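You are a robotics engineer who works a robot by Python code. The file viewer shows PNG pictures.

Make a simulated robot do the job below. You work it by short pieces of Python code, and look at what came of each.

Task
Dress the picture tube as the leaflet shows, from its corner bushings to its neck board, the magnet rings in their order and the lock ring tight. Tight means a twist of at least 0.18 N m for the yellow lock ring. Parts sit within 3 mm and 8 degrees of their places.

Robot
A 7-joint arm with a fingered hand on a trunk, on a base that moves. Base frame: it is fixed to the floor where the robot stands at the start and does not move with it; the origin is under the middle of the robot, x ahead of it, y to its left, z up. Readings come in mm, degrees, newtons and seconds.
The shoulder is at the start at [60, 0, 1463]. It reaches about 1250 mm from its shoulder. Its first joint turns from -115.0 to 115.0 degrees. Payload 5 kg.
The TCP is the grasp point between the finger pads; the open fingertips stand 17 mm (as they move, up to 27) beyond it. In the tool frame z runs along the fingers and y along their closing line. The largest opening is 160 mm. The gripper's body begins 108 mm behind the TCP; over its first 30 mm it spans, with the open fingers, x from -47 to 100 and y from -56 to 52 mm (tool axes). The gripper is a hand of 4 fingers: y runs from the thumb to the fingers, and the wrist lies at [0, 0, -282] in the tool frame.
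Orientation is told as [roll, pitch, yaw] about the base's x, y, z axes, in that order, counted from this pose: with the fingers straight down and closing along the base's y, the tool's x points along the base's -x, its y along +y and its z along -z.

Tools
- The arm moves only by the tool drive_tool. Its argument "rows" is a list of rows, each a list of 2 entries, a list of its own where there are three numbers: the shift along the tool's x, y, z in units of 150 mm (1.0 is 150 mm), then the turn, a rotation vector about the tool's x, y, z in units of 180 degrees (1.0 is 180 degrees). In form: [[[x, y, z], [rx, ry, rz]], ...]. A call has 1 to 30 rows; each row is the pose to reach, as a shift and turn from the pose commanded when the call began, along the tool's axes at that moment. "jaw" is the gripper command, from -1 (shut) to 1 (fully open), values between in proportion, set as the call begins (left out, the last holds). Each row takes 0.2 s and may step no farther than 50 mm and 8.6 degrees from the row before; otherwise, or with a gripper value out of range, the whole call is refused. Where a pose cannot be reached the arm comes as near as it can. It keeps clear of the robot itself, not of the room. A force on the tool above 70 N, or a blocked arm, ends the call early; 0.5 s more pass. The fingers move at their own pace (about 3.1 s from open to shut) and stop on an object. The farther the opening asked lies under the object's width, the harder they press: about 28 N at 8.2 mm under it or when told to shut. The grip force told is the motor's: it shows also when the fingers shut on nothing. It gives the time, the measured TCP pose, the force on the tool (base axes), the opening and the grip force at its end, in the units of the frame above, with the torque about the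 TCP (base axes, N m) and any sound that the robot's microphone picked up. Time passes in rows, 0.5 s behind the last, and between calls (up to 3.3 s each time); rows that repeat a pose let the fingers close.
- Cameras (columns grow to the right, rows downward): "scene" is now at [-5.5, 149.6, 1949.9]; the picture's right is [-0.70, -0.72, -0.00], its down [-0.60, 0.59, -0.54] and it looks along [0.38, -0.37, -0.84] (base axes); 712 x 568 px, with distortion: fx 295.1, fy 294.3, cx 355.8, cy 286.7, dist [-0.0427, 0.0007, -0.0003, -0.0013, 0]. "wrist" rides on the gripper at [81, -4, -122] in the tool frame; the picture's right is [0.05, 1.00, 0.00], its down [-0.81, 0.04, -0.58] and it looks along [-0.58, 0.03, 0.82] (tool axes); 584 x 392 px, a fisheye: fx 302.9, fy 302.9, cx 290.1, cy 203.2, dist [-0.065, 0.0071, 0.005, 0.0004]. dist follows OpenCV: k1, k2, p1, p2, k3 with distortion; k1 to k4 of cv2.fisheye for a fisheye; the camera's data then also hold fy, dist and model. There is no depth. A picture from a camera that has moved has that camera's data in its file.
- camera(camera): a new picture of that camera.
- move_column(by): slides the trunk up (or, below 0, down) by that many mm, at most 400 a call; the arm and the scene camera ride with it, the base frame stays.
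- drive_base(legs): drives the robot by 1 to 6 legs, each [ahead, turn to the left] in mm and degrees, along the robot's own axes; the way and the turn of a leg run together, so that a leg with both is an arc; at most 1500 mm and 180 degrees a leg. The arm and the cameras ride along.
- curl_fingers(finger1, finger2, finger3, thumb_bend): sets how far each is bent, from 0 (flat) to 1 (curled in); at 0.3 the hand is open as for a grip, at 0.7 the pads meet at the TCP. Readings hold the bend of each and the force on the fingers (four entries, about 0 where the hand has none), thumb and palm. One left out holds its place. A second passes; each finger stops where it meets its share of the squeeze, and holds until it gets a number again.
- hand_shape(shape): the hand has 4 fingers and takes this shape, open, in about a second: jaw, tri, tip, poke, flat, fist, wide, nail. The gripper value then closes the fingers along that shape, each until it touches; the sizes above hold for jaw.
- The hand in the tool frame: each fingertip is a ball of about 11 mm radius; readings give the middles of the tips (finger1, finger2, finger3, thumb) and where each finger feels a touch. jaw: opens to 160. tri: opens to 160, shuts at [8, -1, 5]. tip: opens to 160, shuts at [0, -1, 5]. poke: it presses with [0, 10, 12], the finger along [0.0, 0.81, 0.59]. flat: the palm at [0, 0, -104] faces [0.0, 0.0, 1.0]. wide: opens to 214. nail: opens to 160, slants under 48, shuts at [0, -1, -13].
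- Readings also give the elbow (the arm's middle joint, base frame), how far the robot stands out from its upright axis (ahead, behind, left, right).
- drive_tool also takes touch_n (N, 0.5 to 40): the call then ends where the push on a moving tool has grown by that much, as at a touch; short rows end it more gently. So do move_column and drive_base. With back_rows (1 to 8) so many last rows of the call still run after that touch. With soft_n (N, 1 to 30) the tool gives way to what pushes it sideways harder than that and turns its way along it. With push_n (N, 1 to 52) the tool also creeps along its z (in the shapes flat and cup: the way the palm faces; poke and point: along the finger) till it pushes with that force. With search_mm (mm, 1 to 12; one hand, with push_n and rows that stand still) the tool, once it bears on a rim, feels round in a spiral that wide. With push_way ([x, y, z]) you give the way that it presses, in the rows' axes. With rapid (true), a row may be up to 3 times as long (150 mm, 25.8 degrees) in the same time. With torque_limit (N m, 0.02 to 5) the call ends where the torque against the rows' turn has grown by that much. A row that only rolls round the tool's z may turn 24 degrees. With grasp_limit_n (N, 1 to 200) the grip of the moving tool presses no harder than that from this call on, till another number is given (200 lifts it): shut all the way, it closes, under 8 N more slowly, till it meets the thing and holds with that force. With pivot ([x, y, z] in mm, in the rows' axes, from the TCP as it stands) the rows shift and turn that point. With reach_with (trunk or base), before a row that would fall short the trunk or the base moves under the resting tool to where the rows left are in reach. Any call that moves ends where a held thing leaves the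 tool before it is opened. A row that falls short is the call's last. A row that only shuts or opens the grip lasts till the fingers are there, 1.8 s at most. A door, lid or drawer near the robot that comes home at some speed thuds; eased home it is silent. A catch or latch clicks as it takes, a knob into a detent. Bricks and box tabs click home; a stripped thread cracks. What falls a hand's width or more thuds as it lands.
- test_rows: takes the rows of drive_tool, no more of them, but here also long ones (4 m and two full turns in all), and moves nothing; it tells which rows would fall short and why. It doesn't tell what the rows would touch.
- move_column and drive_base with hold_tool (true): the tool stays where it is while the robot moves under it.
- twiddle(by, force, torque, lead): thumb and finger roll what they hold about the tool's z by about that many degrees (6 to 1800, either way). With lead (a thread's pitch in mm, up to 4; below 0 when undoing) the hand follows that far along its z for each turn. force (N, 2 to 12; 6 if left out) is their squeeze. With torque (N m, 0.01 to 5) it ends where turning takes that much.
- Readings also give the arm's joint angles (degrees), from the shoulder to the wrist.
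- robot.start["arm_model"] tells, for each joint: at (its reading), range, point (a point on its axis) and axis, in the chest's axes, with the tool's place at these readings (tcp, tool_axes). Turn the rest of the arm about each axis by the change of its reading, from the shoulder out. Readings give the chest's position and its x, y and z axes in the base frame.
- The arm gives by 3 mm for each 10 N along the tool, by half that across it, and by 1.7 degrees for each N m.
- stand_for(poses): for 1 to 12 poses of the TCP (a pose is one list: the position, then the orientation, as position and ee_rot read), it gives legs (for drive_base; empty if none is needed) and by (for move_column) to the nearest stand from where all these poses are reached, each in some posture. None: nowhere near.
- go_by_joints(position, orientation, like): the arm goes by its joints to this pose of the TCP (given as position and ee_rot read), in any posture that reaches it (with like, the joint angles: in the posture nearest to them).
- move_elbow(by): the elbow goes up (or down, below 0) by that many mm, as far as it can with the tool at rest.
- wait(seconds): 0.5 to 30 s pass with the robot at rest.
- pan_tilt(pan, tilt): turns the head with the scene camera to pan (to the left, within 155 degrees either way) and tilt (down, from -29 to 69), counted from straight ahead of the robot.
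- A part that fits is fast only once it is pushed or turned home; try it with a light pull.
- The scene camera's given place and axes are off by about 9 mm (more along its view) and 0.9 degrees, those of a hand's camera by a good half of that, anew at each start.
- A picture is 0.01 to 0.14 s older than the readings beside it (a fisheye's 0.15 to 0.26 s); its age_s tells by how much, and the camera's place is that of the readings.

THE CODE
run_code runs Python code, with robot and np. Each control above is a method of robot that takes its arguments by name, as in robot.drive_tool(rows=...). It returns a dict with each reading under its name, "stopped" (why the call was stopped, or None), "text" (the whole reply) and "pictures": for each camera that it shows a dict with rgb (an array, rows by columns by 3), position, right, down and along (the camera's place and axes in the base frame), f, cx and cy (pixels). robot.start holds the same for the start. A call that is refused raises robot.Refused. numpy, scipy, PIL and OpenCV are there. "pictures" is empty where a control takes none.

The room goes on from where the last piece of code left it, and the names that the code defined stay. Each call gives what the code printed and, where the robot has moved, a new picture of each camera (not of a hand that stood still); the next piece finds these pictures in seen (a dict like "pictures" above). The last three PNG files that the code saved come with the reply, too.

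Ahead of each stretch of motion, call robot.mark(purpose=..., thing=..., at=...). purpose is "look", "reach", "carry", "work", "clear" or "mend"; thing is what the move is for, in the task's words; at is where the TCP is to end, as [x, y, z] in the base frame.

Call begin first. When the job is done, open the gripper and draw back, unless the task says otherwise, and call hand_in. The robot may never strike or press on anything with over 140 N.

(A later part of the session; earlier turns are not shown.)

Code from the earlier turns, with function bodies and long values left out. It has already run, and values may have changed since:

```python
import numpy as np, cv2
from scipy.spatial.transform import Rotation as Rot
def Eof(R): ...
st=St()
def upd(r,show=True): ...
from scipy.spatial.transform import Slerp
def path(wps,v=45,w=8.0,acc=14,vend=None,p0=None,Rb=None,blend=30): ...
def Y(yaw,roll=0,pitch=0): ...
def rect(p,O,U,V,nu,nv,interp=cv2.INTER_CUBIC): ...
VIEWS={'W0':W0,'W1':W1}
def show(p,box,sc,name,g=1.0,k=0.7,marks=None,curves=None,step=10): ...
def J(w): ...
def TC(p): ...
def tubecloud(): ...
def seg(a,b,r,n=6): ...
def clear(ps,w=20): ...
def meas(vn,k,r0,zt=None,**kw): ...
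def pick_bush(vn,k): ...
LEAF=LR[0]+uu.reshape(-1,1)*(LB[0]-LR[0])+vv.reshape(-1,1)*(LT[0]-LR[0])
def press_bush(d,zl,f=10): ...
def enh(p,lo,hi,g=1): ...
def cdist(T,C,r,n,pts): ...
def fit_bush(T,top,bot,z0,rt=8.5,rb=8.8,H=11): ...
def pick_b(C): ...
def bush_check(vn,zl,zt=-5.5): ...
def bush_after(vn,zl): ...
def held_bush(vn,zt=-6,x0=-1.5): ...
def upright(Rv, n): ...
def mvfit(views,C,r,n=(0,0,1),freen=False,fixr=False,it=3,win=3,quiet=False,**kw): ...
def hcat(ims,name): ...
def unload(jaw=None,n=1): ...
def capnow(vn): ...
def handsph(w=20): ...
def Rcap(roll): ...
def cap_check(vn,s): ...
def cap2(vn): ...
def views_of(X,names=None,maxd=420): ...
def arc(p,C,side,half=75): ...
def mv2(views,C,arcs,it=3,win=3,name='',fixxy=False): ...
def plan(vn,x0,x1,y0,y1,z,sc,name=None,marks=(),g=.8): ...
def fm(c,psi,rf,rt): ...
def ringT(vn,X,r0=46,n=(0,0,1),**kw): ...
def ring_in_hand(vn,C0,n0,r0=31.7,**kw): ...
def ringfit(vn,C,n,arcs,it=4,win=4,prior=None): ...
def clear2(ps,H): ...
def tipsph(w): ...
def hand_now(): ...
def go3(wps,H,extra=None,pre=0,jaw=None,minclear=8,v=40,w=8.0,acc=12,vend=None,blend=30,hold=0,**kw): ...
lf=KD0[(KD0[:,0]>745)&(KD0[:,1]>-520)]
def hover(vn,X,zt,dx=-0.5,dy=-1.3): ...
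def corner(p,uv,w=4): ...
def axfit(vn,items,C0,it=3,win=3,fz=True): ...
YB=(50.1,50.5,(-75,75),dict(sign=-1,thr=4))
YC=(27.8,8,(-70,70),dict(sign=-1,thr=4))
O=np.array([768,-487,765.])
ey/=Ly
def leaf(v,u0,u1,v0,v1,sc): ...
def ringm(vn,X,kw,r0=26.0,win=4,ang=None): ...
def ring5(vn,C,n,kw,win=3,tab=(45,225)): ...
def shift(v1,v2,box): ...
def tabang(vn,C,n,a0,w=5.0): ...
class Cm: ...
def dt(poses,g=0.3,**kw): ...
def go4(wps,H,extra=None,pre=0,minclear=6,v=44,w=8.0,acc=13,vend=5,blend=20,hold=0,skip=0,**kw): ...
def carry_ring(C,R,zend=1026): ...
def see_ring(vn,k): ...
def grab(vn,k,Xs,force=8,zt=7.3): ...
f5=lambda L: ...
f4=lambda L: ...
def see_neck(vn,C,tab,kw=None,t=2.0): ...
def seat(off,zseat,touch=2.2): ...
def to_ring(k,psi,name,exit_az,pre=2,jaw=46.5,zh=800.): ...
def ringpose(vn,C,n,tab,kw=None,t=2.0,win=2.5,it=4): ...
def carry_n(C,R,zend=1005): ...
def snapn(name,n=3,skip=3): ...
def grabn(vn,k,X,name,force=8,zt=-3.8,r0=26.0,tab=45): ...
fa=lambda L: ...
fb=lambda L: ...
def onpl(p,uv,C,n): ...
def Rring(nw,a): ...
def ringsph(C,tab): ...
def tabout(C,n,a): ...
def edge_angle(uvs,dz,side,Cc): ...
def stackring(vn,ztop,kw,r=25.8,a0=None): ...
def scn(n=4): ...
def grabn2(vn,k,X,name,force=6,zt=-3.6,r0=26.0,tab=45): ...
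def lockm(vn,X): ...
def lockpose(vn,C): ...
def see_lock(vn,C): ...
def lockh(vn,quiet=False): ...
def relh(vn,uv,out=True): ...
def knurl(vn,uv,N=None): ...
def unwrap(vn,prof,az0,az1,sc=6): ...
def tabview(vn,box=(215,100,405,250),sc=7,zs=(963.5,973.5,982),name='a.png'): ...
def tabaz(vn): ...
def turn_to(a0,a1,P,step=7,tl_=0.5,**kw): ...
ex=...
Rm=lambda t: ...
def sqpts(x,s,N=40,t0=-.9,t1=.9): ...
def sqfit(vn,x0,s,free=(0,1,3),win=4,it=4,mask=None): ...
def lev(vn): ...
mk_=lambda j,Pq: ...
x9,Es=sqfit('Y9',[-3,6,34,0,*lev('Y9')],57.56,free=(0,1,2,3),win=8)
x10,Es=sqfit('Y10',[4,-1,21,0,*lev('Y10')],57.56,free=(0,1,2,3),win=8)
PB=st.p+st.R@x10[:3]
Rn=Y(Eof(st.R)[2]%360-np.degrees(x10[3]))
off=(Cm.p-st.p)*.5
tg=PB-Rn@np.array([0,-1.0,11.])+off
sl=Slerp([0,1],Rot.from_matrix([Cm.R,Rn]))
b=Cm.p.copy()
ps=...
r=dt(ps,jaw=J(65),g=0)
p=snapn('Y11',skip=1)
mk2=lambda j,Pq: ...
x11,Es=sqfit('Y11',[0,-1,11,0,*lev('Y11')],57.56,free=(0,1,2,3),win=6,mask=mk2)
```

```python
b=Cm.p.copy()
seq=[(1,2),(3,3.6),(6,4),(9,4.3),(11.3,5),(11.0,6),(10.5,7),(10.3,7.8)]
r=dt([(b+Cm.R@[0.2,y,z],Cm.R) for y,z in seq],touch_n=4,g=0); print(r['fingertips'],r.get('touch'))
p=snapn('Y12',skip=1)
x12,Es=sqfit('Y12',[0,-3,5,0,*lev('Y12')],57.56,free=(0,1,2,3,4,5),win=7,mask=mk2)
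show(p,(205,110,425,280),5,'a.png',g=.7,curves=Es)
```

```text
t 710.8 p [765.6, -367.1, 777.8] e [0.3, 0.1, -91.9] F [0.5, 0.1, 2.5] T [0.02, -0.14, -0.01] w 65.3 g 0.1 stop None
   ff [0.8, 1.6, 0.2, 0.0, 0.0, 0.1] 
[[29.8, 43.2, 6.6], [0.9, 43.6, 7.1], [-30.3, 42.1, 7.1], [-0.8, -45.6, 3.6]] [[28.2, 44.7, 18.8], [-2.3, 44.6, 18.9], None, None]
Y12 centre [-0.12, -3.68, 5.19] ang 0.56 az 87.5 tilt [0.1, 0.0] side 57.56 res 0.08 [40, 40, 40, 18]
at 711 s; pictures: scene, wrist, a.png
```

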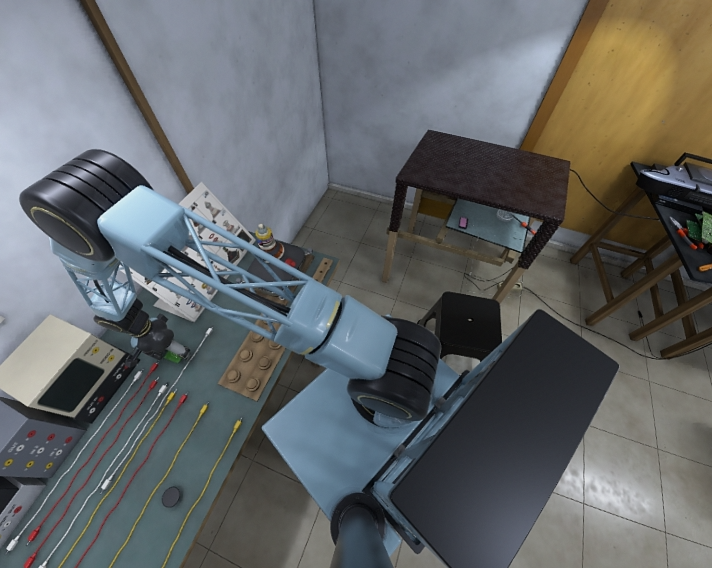

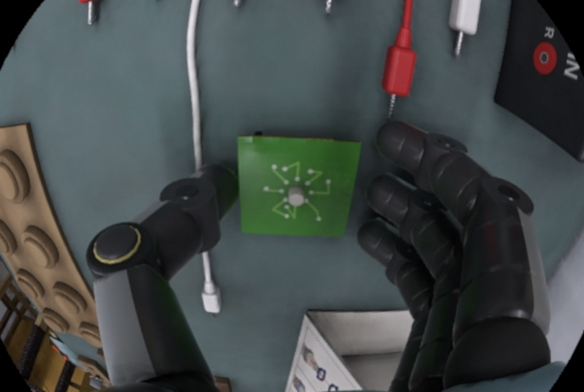

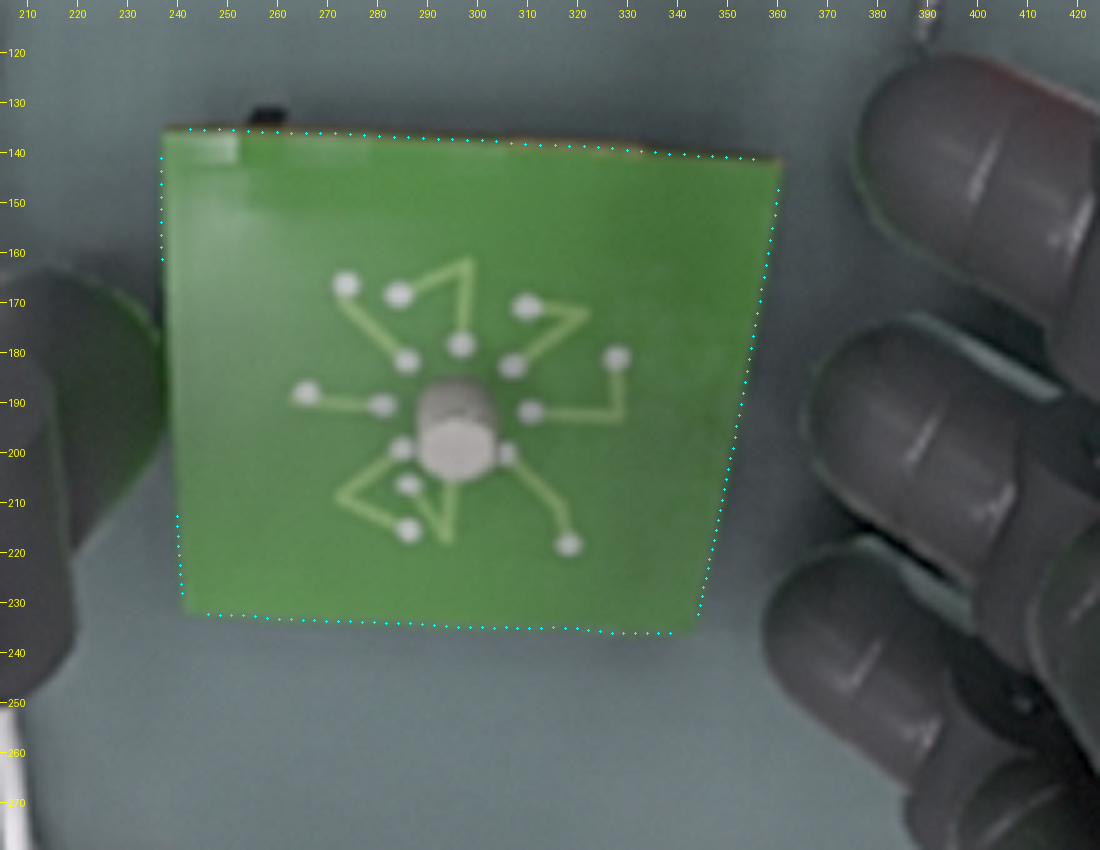

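```python
b=Cm.p+[0,0,0.7]
r=dt([(b,Cm.R)]*4,jaw=-1,grasp_limit_n=6,g=0); print(r['fingertips'],r.get('touch'))
p=snapn('Y13',skip=1); mk3=lambda j,Pq: j==3 and -15<Pq[0]<15 or j==1 and not 10<Pq[0]<20 or j in(0,2) and Pq[1]>20
x13,Es=sqfit('Y13',[0,-1,5,0,*lev('Y13')],57.56,free=(0,1,2,3,4,5),win=5,mask=mk3)
assert r['finger forces'][4]>2 and r['grip_width']>48
robot.mark(purpose='carry',thing='green neck board',at=[573,-774,1030])
r=dt([(Cm.p+[0,0,z],Cm.R) for z in (1.5,4,8,15)],g=0); print(r['fingertips'],r.get('touch'))
p=snapn('Y14',skip=1); x14,Es=sqfit('Y14',x13[:6],57.56,free=(0,1,2,3,4,5),win=4,mask=mk3)
show(p,(205,110,425,280),5,'a.png',g=.7,curves=Es)
```

```text
t 712.2 p [764.2, -368.1, 779.6] e [0.3, 0.1, -91.9] F [0.8, -0.5, 3.2] T [0.0, -0.14, -0.04] w 53.7 g 5.9 stop None
   ff [3.7, 3.5, 2.0, 0.1, 5.8, 0.0] 
[[29.5, 38.1, 6.9], [1.1, 38.1, 6.2], [-29.4, 37.6, 5.9], [0.1, -40.1, 3.5]] [[29.3, 32.7, 13.1], [-1.3, 32.5, 11.6], [-29.3, 27.7, 5.6], [0.3, -29.6, 4.5]]
Y13 centre [-0.02, -0.03, 4.86] ang 0.7 az 87.4 tilt [0.4, -0.0] side 57.56 res 0.09 [35, 7, 35, 17]
t 713.5 p [763.4, -368.6, 793.2] e [0.1, 0.1, -91.9] F [0.1, -0.8, -0.2] T [0.03, -0.01, 0.02] w 53.1 g 6.3 stop None
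   ff [2.1, 1.6, 2.2, 0.1, 5.8, 0.0] 
[[29.5, 38.1, 6.9], [1.1, 38.1, 6.2], [-29.4, 37.6, 5.9], [0.1, -40.1, 3.5]] [[28.9, 28.5, 6.3], [0.1, 28.5, 7.2], [-29.6, 28.0, 5.9], [0.3, -28.8, 4.4]]
Y14 centre [0.09, 0.02, 4.83] ang 0.57 az 87.5 tilt [0.7, -0.3] side 57.56 res 0.1 [35, 7, 35, 17]
at 713 s; pictures: scene, wrist, a.png
```

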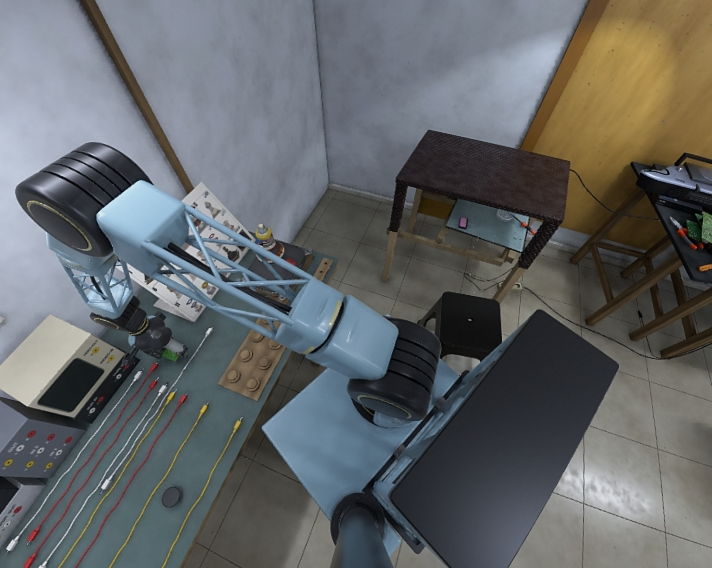

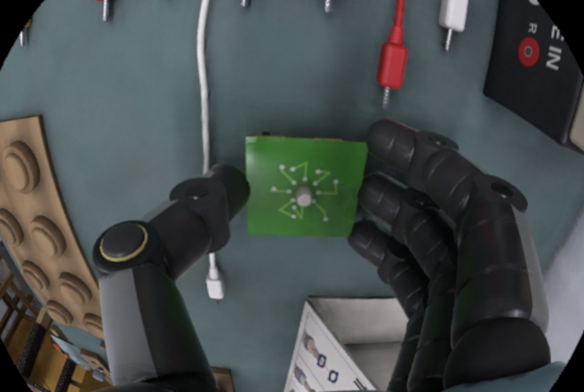

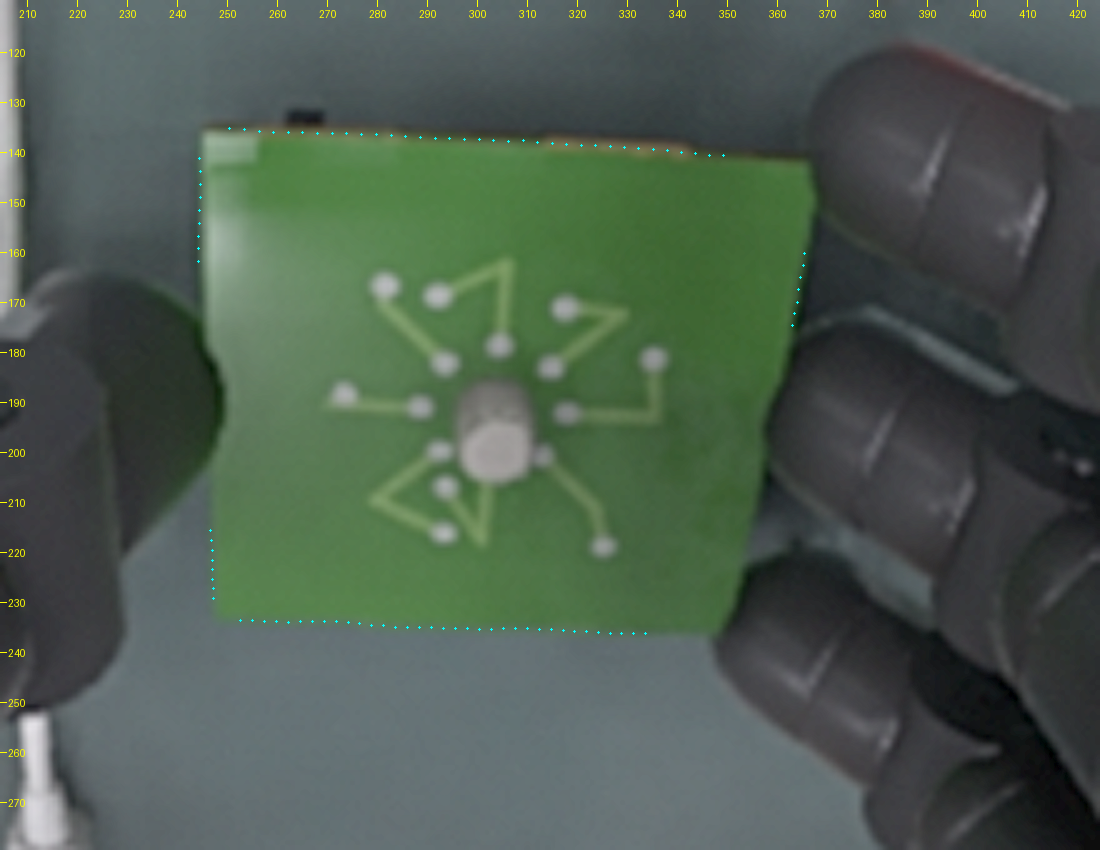

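```python
import inspect
from PIL import Image
sc=scn()
print(type(sc))
r=st.r
print(r['text'])
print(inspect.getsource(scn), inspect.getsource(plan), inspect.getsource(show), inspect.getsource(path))
print(YB,YC)
```

```text
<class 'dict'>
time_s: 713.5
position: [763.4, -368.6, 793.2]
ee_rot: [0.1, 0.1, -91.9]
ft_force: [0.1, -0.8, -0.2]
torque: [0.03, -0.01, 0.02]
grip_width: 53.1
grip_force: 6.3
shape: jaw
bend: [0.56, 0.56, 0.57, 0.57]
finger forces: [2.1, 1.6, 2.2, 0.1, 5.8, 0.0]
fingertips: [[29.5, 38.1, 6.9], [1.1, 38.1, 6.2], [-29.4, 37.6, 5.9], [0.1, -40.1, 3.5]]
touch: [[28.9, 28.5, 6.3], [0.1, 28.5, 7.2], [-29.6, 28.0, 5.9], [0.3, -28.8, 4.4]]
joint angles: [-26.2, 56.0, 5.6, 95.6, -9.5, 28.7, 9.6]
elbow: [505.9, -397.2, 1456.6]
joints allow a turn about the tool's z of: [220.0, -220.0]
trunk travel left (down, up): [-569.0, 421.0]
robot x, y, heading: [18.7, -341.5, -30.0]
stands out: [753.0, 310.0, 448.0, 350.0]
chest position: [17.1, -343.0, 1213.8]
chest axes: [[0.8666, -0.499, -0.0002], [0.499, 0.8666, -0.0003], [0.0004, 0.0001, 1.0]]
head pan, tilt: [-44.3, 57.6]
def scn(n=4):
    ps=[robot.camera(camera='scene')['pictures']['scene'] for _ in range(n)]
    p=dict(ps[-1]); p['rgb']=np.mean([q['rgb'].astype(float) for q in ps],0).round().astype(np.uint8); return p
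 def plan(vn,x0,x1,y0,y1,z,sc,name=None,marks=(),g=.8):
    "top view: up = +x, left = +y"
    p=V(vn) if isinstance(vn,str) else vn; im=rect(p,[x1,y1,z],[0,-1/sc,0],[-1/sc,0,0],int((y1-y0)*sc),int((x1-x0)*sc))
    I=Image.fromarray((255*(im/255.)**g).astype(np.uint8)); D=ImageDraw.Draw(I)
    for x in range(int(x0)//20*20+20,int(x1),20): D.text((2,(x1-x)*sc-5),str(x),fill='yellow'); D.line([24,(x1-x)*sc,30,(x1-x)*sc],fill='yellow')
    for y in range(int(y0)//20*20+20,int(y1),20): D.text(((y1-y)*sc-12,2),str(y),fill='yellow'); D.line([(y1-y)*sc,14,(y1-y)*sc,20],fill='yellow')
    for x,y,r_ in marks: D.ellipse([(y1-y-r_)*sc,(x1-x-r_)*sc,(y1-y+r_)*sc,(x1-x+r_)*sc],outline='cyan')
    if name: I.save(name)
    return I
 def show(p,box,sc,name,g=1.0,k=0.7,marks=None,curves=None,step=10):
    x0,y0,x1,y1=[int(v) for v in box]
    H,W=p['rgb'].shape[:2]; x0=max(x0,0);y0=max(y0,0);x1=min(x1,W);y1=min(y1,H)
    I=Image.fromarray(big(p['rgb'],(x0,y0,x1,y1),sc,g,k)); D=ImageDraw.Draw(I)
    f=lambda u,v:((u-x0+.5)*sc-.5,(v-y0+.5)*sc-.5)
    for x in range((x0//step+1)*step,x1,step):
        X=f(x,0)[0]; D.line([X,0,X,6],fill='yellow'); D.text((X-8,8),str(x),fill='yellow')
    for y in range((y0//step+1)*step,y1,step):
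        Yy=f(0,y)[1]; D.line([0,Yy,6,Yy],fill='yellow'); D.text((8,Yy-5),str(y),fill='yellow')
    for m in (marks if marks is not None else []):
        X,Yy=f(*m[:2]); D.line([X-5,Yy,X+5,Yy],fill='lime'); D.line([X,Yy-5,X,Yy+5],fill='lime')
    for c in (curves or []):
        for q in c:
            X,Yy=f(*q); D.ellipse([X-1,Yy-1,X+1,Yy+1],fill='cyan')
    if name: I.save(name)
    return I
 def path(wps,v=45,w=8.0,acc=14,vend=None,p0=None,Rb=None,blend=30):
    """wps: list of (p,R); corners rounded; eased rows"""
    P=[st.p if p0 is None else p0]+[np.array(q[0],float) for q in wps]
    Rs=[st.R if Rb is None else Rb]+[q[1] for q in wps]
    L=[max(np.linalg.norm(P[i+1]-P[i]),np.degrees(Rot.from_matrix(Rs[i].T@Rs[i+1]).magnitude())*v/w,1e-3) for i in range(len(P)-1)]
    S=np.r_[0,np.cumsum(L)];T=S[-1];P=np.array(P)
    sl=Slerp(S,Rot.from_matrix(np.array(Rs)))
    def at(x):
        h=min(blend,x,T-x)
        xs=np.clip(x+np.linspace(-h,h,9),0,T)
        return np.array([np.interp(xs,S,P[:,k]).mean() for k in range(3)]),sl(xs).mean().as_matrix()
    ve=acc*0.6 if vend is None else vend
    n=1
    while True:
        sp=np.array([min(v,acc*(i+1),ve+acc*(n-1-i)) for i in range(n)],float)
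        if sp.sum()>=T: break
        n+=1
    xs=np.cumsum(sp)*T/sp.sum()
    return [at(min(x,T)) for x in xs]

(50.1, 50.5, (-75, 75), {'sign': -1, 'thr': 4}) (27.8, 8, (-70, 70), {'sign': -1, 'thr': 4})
at 713 s; pictures: none, as the robot has not moved
```

```python
Image.fromarray(sc['rgb']).resize((1424,1136),Image.LANCZOS).save('a.png')
p=snapn('Y15',skip=0) if False else None
pw=snapn('Y15',skip=1)
Image.fromarray(pw['rgb']).resize((1168,784),Image.LANCZOS).save('b.png')
x,Es=sqfit('Y15',[0.09,0.02,4.83,0.01,0.012,-0.005],57.56,free=(0,1,2,3,4,5),mask=mk3)
```

```text
Y15 centre [0.1, 0.03, 4.82] ang 0.55 az 87.5 tilt [0.7, -0.3] side 57.56 res 0.1 [35, 7, 35, 17]
at 713 s; pictures: a.png, b.png
```

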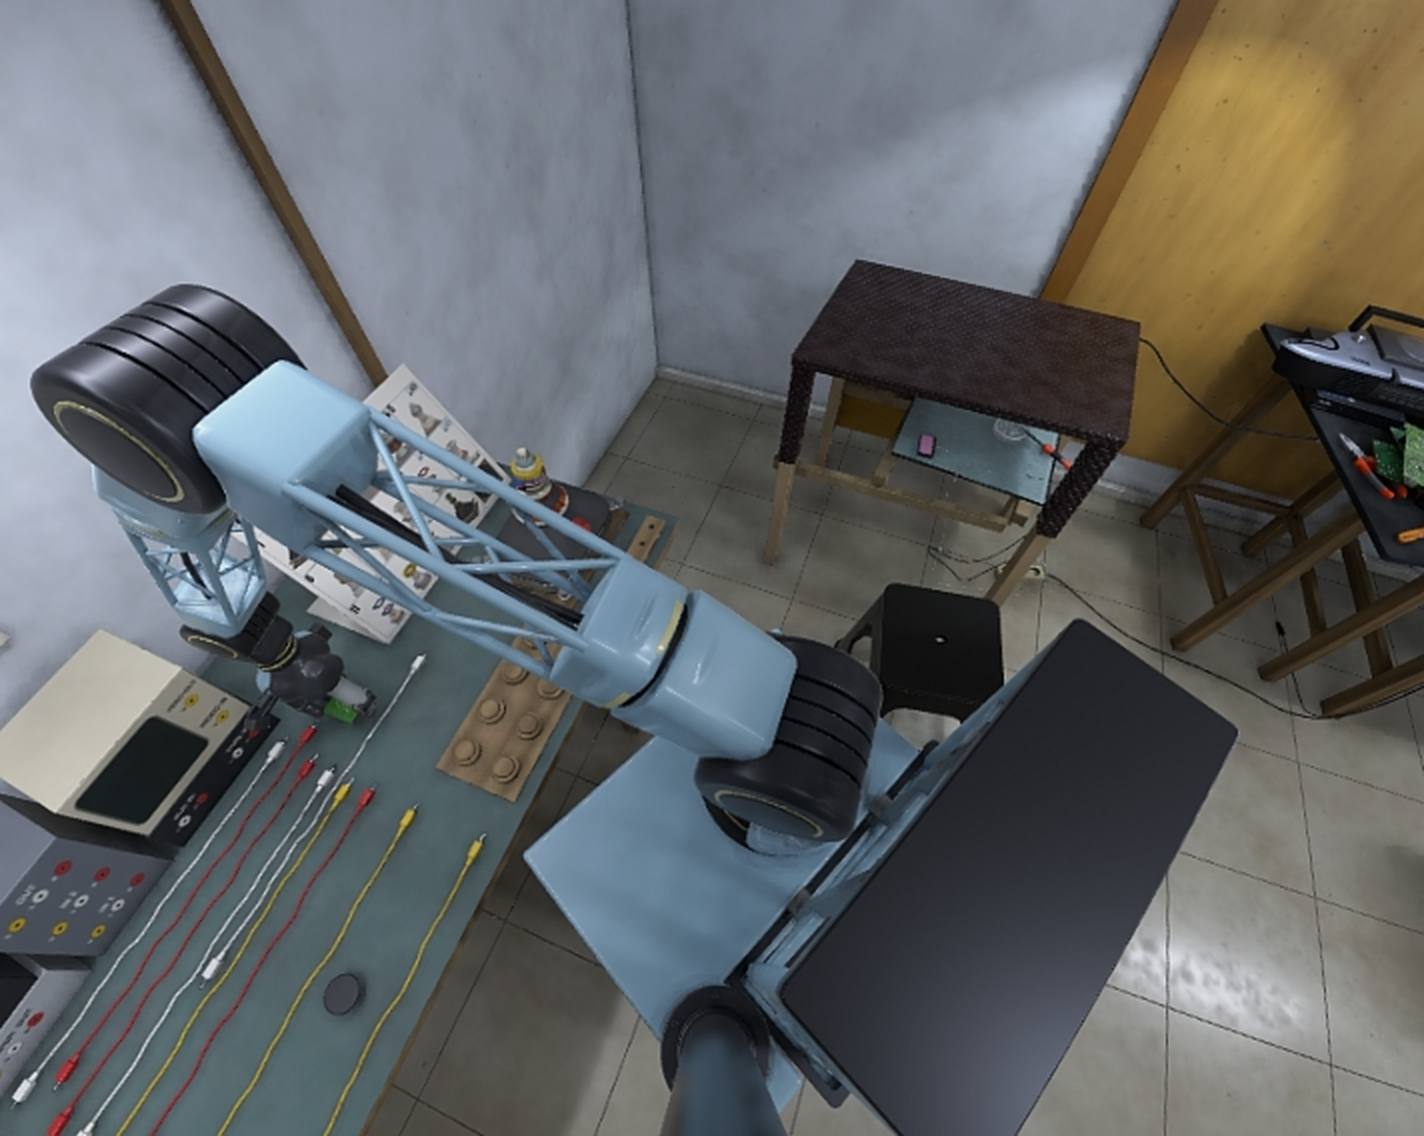

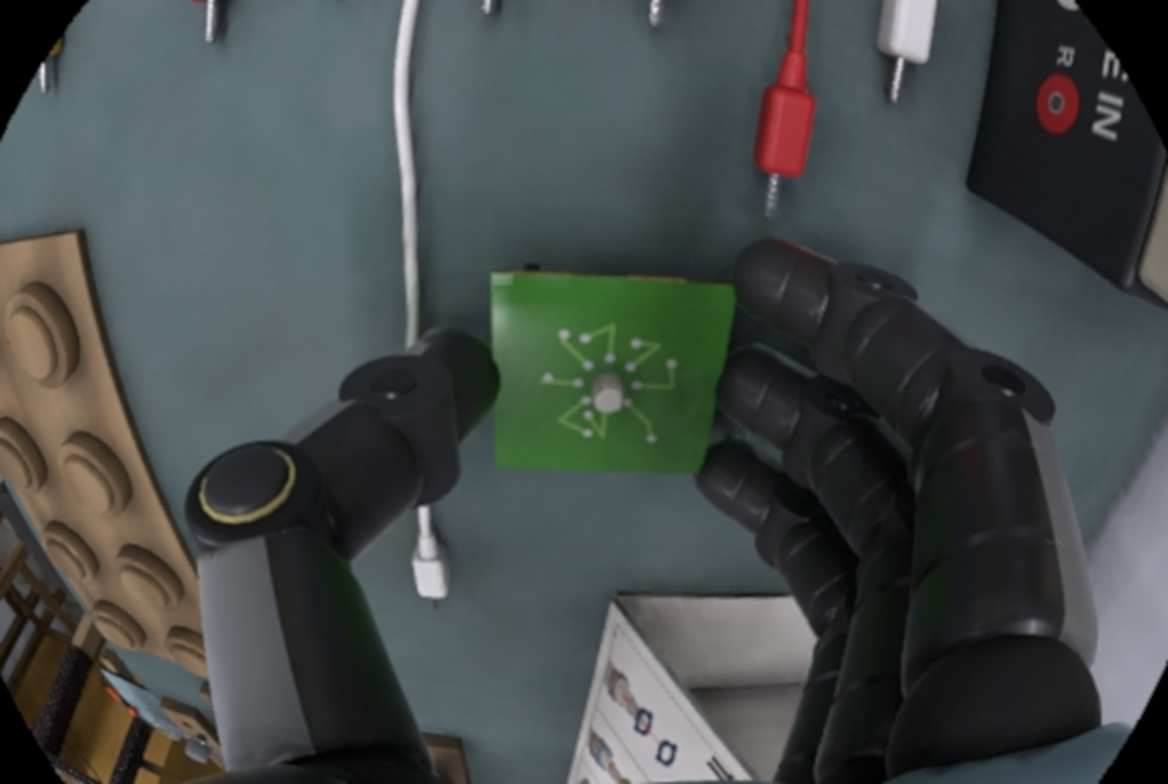

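```python
print(len(VIEWS)); 
for k,v in VIEWS.items():
    if 'tp' in v: print(k, np.round(v['tp']).astype(int).tolist(), round(Eof(v['tR'])[2]), end=' | ')
import glob; print(glob.glob('*.png'))
```

```text
259
W0 [539, -355, 801] -74 | W1 [538, -353, 784] -74 | A0 [574, -732, 1107] 175 | A1 [572, -736, 1108] 174 | B0 [414, -735, 870] 122 | B1 [414, -731, 795] 122 | B2 [416, -729, 771] 122 | B3 [416, -731, 771] 122 | B4 [416, -729, 823] 122 | B5 [491, -654, 840] 145 | B6 [495, -653, 816] 145 | B7 [493, -652, 823] 145 | B8 [492, -652, 815] 145 | B9 [492, -652, 814] 145 | B10 [493, -652, 849] 145 | C0 [413, -777, 801] 120 | C1 [413, -773, 772] 120 | C2 [412, -773, 789] 120 | C3 [410, -774, 777] 120 | C4 [410, -774, 777] 120 | C5 [410, -773, 771] 120 | C6 [412, -773, 786] 120 | C7 [411, -774, 786] 120 | C8 [670, -669, 842] -155 | C9 [672, -670, 816] -155 | C10 [674, -670, 815] -155 | C11 [672, -671, 828] -155 | C12 [670, -670, 828] -155 | C13 [670, -668, 816] -155 | C14 [671, -670, 816] -155 | C15 [671, -669, 836] -155 | C16 [670, -666, 818] -155 | D0 [407, -820, 794] 118 | D1 [407, -820, 776] 118 | D2 [408, -820, 799] 118 | D3 [651, -894, 844] 125 | D4 [654, -895, 832] 125 | D5 [654, -897, 820] 125 | D6 [653, -895, 817] 125 | D7 [653, -897, 811] 125 | E0 [405, -869, 799] 118 | E1 [403, -865, 798] 118 | E2 [476, -884, 831] 175 | E3 [473, -881, 821] 175 | E4 [473, -880, 812] 175 | F0 [427, -656, 808] 128 | F1 [441, -666, 795] 150 | F2 [441, -667, 795] 150 | F3 [449, -678, 791] 168 | F4 [450, -678, 779] 168 | F5 [450, -678, 803] 168 | G0 [450, -768, 885] -142 | G1 [482, -770, 865] -142 | G2 [483, -770, 862] -142 | G3 [490, -771, 862] -142 | G4 [489, -771, 861] -142 | G5 [489, -770, 862] -142 | G6 [489, -770, 861] -142 | G7 [494, -770, 859] -142 | H0 [509, -570, 913] 153 |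 H1 [632, -494, 835] 149 | H2 [632, -492, 778] 149 | H3 [631, -493, 779] 149 | H4 [630, -493, 786] 149 | H5 [609, -522, 790] 162 | H6 [608, -521, 763] 162 | H7 [610, -522, 778] 162 | H8 [590, -522, 767] 175 | H9 [600, -486, 819] -167 | H10 [594, -484, 782] -167 | H11 [593, -482, 779] -173 | H12 [592, -482, 792] -173 | H13 [592, -482, 792] -173 | H14 [594, -505, 852] -178 | H15 [598, -519, 778] 177 | H16 [599, -519, 787] 177 | H17 [612, -520, 764] 176 | I0 [611, -521, 761] 176 | I1 [612, -521, 762] 176 | I2 [611, -522, 776] 176 | I3 [611, -522, 776] 176 | I4 [372, -849, 788] 130 | I5 [369, -851, 777] 130 | I6 [401, -826, 803] 131 | I7 [400, -825, 782] 131 | I8 [398, -825, 790] 131 | I9 [576, -776, 1053] 180 | I10 [571, -774, 984] 180 | I11 [571, -776, 927] 180 | I12 [572, -774, 924] 180 | J0 [643, -380, 860] -95 | J1 [642, -380, 813] -95 | J2 [641, -378, 827] -95 | J3 [640, -379, 812] -95 | J4 [640, -380, 824] -95 | J5 [640, -380, 824] -95 | J6 [639, -380, 828] -95 | J7 [574, -778, 1059] -95 | J8 [573, -776, 1026] -95 | J9 [573, -777, 997] -95 | J10 [573, -777, 944] -95 | J11 [573, -779, 943] -94 | J12 [572, -778, 942] -94 | K0 [849, -432, 802] -80 | K1 [851, -434, 766] -80 | K2 [851, -431, 780] -80 | K3 [570, -778, 1038] -80 | K4 [573, -774, 970] -80 | K5 [573, -775, 954] -80 | K6 [572, -773, 967] -80 | K7 [572, -773, 967] -80 | L0 [666, -590, 831] -30 | L1 [665, -590, 793] -30 | L2 [666, -589, 812] -30 | L3 [572, -779, 1052] -94 | L4 [572, -773, 1028] -95 | L5 [574, -774, 993] -95 | L6 [573, -773, 992] -95 | L7 [573, -774, 992] -95 | L8 [573, -773, 993] -95 | M0 [532, -430, 810] -50 | M1 [534, -430, 784] -50 | M2 [533, -430, 785] -49 | M3 [534, -430, 798] -50 | M4 [534, -430, 798] -50 | M5 [573, -770, 1024] -49 | M6 [574, -773, 1012] -49 | M7 [574, -774, 1007] -49 | M8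 [573, -774, 973] -49 | N0 [455, -496, 812] 41 | N1 [455, -495, 785] 41 | N2 [506, -623, 982] 41 | N3 [506, -623, 982] 41 | N4 [681, -217, 808] -20 | N5 [683, -212, 784] -88 | N6 [683, -216, 766] -88 | N7 [683, -215, 767] -88 | N8 [682, -216, 780] -88 | N9 [572, -774, 1004] -110 | N10 [574, -774, 966] -110 | O0 [520, -576, 799] -50 | O1a [523, -577, 774] -50 | O1 [521, -577, 770] -50 | O2 [520, -576, 783] -50 | O3 [571, -774, 1004] -50 | O4 [574, -774, 976] -50 | O5 [574, -774, 969] -50 | P0 [528, -503, 800] -50 | P1a [525, -502, 771] -50 | P1b [525, -502, 773] -50 | P1 [526, -503, 784] -50 | P2 [572, -773, 1004] -50 | P3 [574, -773, 970] -50 | Q0 [466, -349, 800] -50 | Q1a [467, -350, 774] -50 | Q1b [468, -350, 775] -50 | Q1 [468, -351, 785] -50 | Q2 [468, -351, 785] -50 | Q3 [469, -349, 774] -50 | Q4 [469, -349, 774] -50 | Q5 [469, -349, 783] -50 | R0 [572, -766, 1040] -49 | R1 [673, -658, 877] 16 | R2 [659, -675, 844] 16 | R3 [650, -683, 830] 16 | R4 [651, -684, 830] 16 | R5 [654, -683, 845] 16 | R6 [572, -774, 1011] -56 | R7 [573, -776, 985] -56 | R8 [573, -777, 985] -56 | R9 [573, -775, 979] -31 | T0 [462, -424, 802] -77 | T1a [462, -422, 772] -77 | T1b [462, -423, 773] -77 | T1 [463, -423, 786] -77 | T2 [575, -774, 1004] -77 | T3 [575, -774, 974] -77 | U0 [448, -569, 802] -94 | U1a [450, -572, 773] -94 | U1b [451, -570, 774] -94 | U1 [452, -570, 784] -94 | U2 [574, -775, 1004] -90 | U3 [574, -773, 980] -90 | W1a [540, -354, 773] -74 | W1b [539, -352, 774] -74 | W2 [573, -774, 1004] -56 | W3 [574, -773, 980] -56 | W4 [574, -773, 980] -56 | X0 [531, 177, 824] -20 | X1 [529, 182, 780] -16 | X2 [527, 181, 768] -16 | X3 [528, 183, 767] -16 | X4 [528, 181, 779] -16 | X5 [575, -772, 1022] 70 | X6 [574, -775, 1011] 70 | X7 [572, -775, 999] 70 | X8 [572, -775, 995] 44 | X9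 [572, -774, 996] -76 | X10 [574, -775, 993] 110 | X11 [571, -776, 1000] 70 | X12 [573, -775, 995] 70 | X13 [573, -774, 993] 154 | X14 [573, -774, 993] 66 | X15 [572, -774, 993] 19 | X16 [573, -775, 994] -14 | X17 [573, -775, 991] -15 | X18 [573, -774, 991] 131 | X19 [572, -775, 990] 32 | X20 [572, -774, 990] 21 | X21 [574, -775, 997] -55 | X22 [573, -774, 995] -55 | X23 [574, -774, 997] -104 | X24 [573, -776, 982] -77 | X25 [574, -776, 982] -30 | X26 [574, -775, 982] -30 | X27 [572, -774, 995] 25 | X28 [573, -775, 989] 25 | X29 [572, -775, 989] 18 | X30 [572, -775, 990] 13 | X31 [572, -774, 975] 49 | X32 [574, -772, 963] 36 | X33 [573, -776, 987] 5 | X34 [574, -774, 991] 49 | X35 [574, -774, 991] 49 | X36 [574, -774, 991] 71 | X37 [573, -776, 963] 39 | X38 [573, -773, 990] -110 | X39 [572, -773, 990] -110 | X40 [572, -775, 990] -70 | X41 [573, -775, 990] 52 | X42 [572, -775, 964] 22 | X43 [574, -775, 976] -30 | X44 [573, -775, 991] -39 | X45 [573, -773, 990] -39 | X46 [575, -776, 989] 173 | X47 [574, -773, 989] 138 | X48 [573, -775, 995] 138 | Y0 [746, -368, 809] -92 | Y1 [747, -366, 780] -92 | Y2 [746, -365, 770] -92 | Y3 [746, -365, 770] -92 | Y4 [749, -366, 783] -92 | Y5 [746, -367, 778] -92 | Y6 [744, -366, 772] -92 | Y7 [744, -366, 772] -92 | Y8 [743, -367, 775] -92 | Y9 [747, -367, 807] -92 | Y10 [754, -372, 796] -92 | Y11 [755, -368, 785] -92 | Y12 [766, -367, 778] -92 | Y13 [764, -368, 780] -92 | Y14 [763, -369, 793] -92 | Y15 [763, -369, 793] -92 | ['a.png', 'c.png', 'sc.png', 'wr.png', 'b.png']
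at 713 s; pictures: none, as the robot has not moved
```

```python
ims=[Image.fromarray(VIEWS[k]['rgb']) for k in ['A0','A1','I9','X46']]
W=Image.new('RGB',(1168,784))
for i,im in enumerate(ims): W.paste(im,((i%2)*584,(i//2)*392))
W.save('a.png')
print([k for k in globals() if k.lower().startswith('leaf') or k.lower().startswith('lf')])
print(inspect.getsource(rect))
```

```text
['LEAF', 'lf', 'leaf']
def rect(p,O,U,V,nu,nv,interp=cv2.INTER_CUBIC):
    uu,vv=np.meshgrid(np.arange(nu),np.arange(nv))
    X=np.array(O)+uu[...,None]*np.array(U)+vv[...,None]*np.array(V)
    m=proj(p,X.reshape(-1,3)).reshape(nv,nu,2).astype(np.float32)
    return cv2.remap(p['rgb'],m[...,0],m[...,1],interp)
at 713 s; pictures: a.png
```

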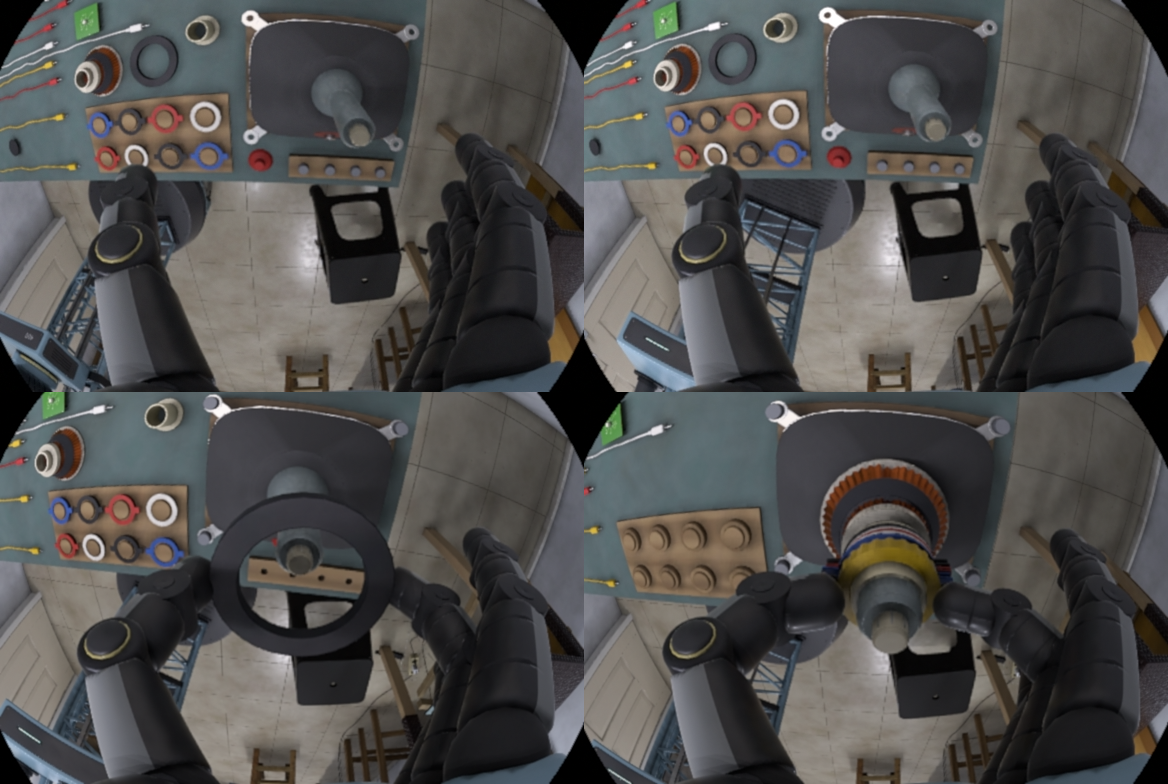

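```python
print(type(LEAF),type(lf),type(leaf))
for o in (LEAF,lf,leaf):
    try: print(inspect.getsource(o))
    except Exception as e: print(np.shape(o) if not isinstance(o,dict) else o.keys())
# find views seeing the leaflet closely
cen=np.array([820,-700,890.])
res=[]
for k,v in VIEWS.items():
    try:
        d=cen-np.array(v['position']); c=d@np.array(v['along'])/np.linalg.norm(d)
        if c>0.6: res.append((round(np.linalg.norm(d)),round(c,2),k))
    except Exception as e: pass
print(sorted(res)[:40])
```

```text
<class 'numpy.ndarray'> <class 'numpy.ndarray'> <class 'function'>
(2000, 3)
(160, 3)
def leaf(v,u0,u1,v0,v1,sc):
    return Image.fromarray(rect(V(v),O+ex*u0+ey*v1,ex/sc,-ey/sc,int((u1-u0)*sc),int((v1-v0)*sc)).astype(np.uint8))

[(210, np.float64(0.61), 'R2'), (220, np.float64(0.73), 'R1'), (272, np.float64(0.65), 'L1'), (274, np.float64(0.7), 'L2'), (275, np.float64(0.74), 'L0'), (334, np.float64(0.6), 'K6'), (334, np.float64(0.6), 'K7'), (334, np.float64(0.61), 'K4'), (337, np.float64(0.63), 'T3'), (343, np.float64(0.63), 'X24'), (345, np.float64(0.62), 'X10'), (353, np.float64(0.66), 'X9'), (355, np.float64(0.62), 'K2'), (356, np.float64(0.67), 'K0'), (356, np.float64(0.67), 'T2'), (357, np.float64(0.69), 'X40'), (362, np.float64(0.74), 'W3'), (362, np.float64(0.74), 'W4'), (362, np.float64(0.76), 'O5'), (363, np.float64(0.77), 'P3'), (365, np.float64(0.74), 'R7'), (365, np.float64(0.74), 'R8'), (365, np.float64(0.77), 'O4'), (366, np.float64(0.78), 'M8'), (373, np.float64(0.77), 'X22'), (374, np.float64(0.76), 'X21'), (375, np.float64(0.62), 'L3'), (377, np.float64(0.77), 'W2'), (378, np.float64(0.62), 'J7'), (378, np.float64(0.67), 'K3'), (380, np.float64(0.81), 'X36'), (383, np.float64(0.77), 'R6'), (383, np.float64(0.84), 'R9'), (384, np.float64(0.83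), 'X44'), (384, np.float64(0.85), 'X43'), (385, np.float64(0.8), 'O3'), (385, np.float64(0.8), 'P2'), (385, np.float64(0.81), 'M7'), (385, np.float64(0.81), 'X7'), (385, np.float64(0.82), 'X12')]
at 713 s; pictures: none, as the robot has not moved
```

```python
ims=[Image.fromarray(VIEWS[k]['rgb']) for k in ['R1','L0','X30','X33']]
W=Image.new('RGB',(1168,784))
for i,im in enumerate(ims): W.paste(im,((i%2)*584,(i//2)*392))
W.resize((1752,1176),Image.LANCZOS).save('a.png')
print(O,ex,ey)
```

```text
[ 768. -487.  765.] [-0.1 -1.   0. ] [ 0.5 -0.   0.9]
at 713 s; pictures: a.png
```

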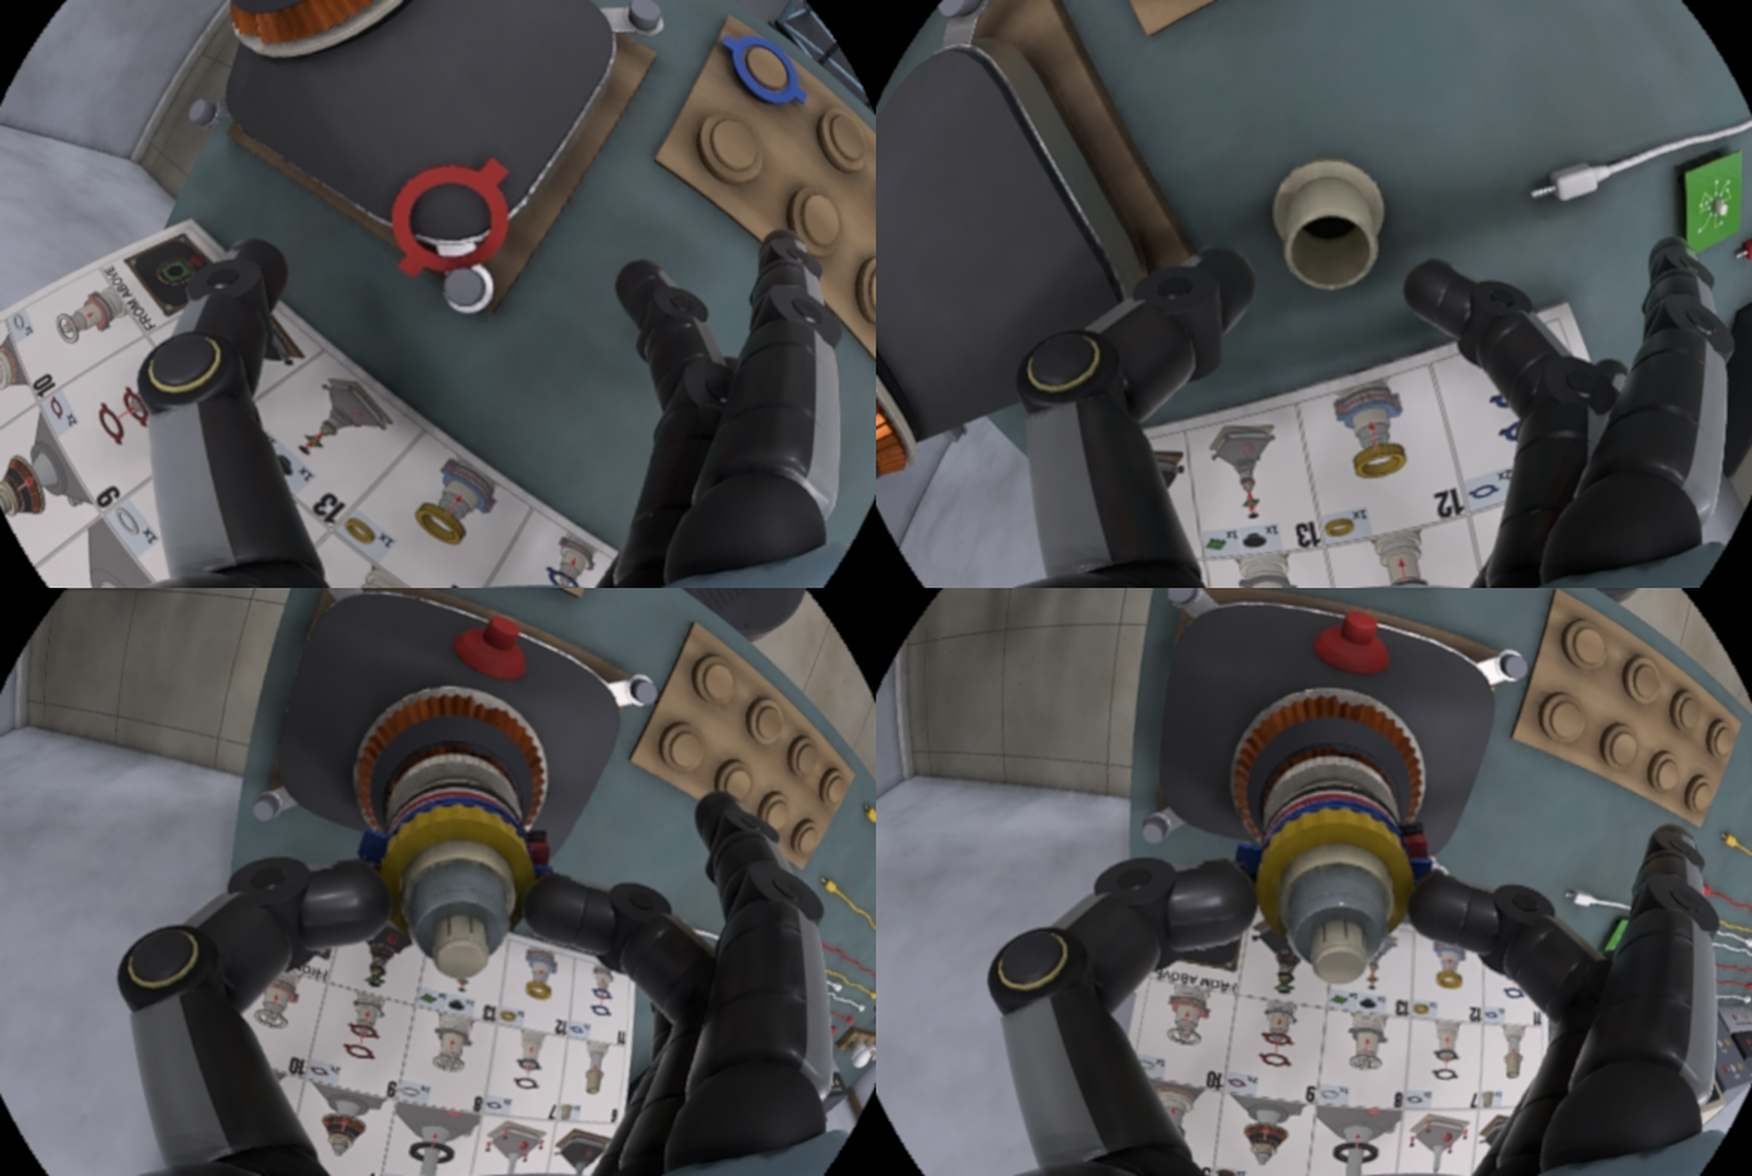

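```python
a=Image.fromarray(VIEWS['L0']['rgb']).crop((205,265,295,380)).rotate(180).resize((720,920),Image.BICUBIC)
b=Image.fromarray(VIEWS['R1']['rgb']).crop((70,135,160,250)).rotate(180).resize((720,920),Image.BICUBIC)
W=Image.new('RGB',(1440,920)); W.paste(a,(0,0)); W.paste(b,(720,0)); W.save('a.png')
ims=[]
for k in ['R1','R2','R3','L0','L1','L2']:
    ims.append(leaf(k,150,430,0,110,4))
W=Image.new('RGB',(2240,1320))
for i,im in enumerate(ims): W.paste(im,((i%2)*1120,(i//2)*440))
W.save('b.png')
```

```text
at 713 s; pictures: a.png
```

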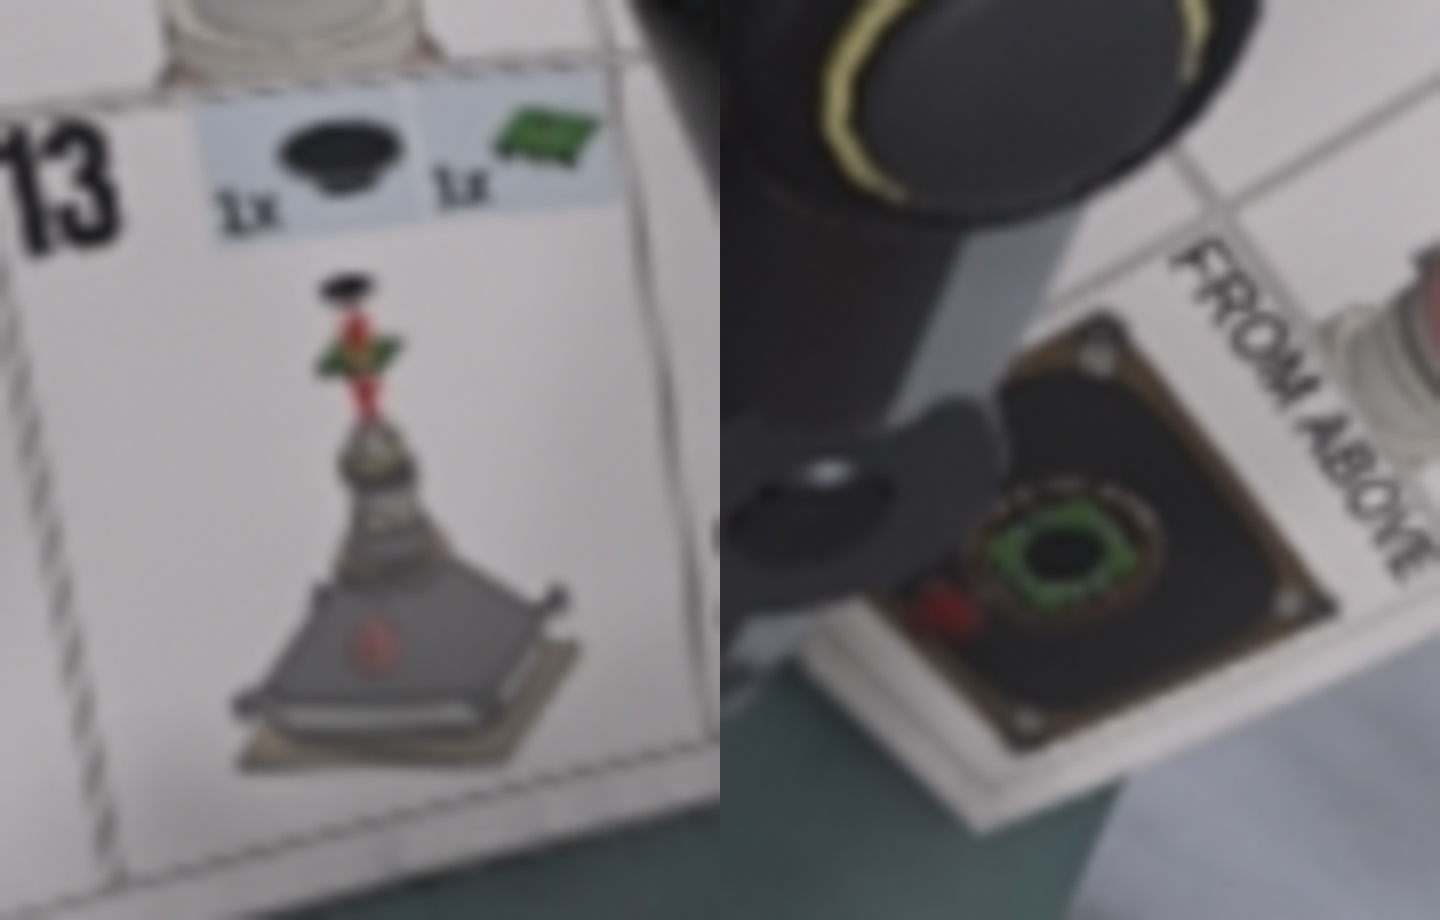

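```python
Image.open('b.png').save('a.png')
```

```text
at 713 s; pictures: none, as the robot has not moved
```

```python
ims=[]
for k in ['R1','R2','R3','L0','L1','L2']:
    ims.append(leaf(k,150,430,0,110,3))
W=Image.new('RGB',(1680,990))
for i,im in enumerate(ims): W.paste(im,((i%2)*840,(i//2)*330))
W.save('c.png')
```

```text
at 713 s; pictures: c.png
```

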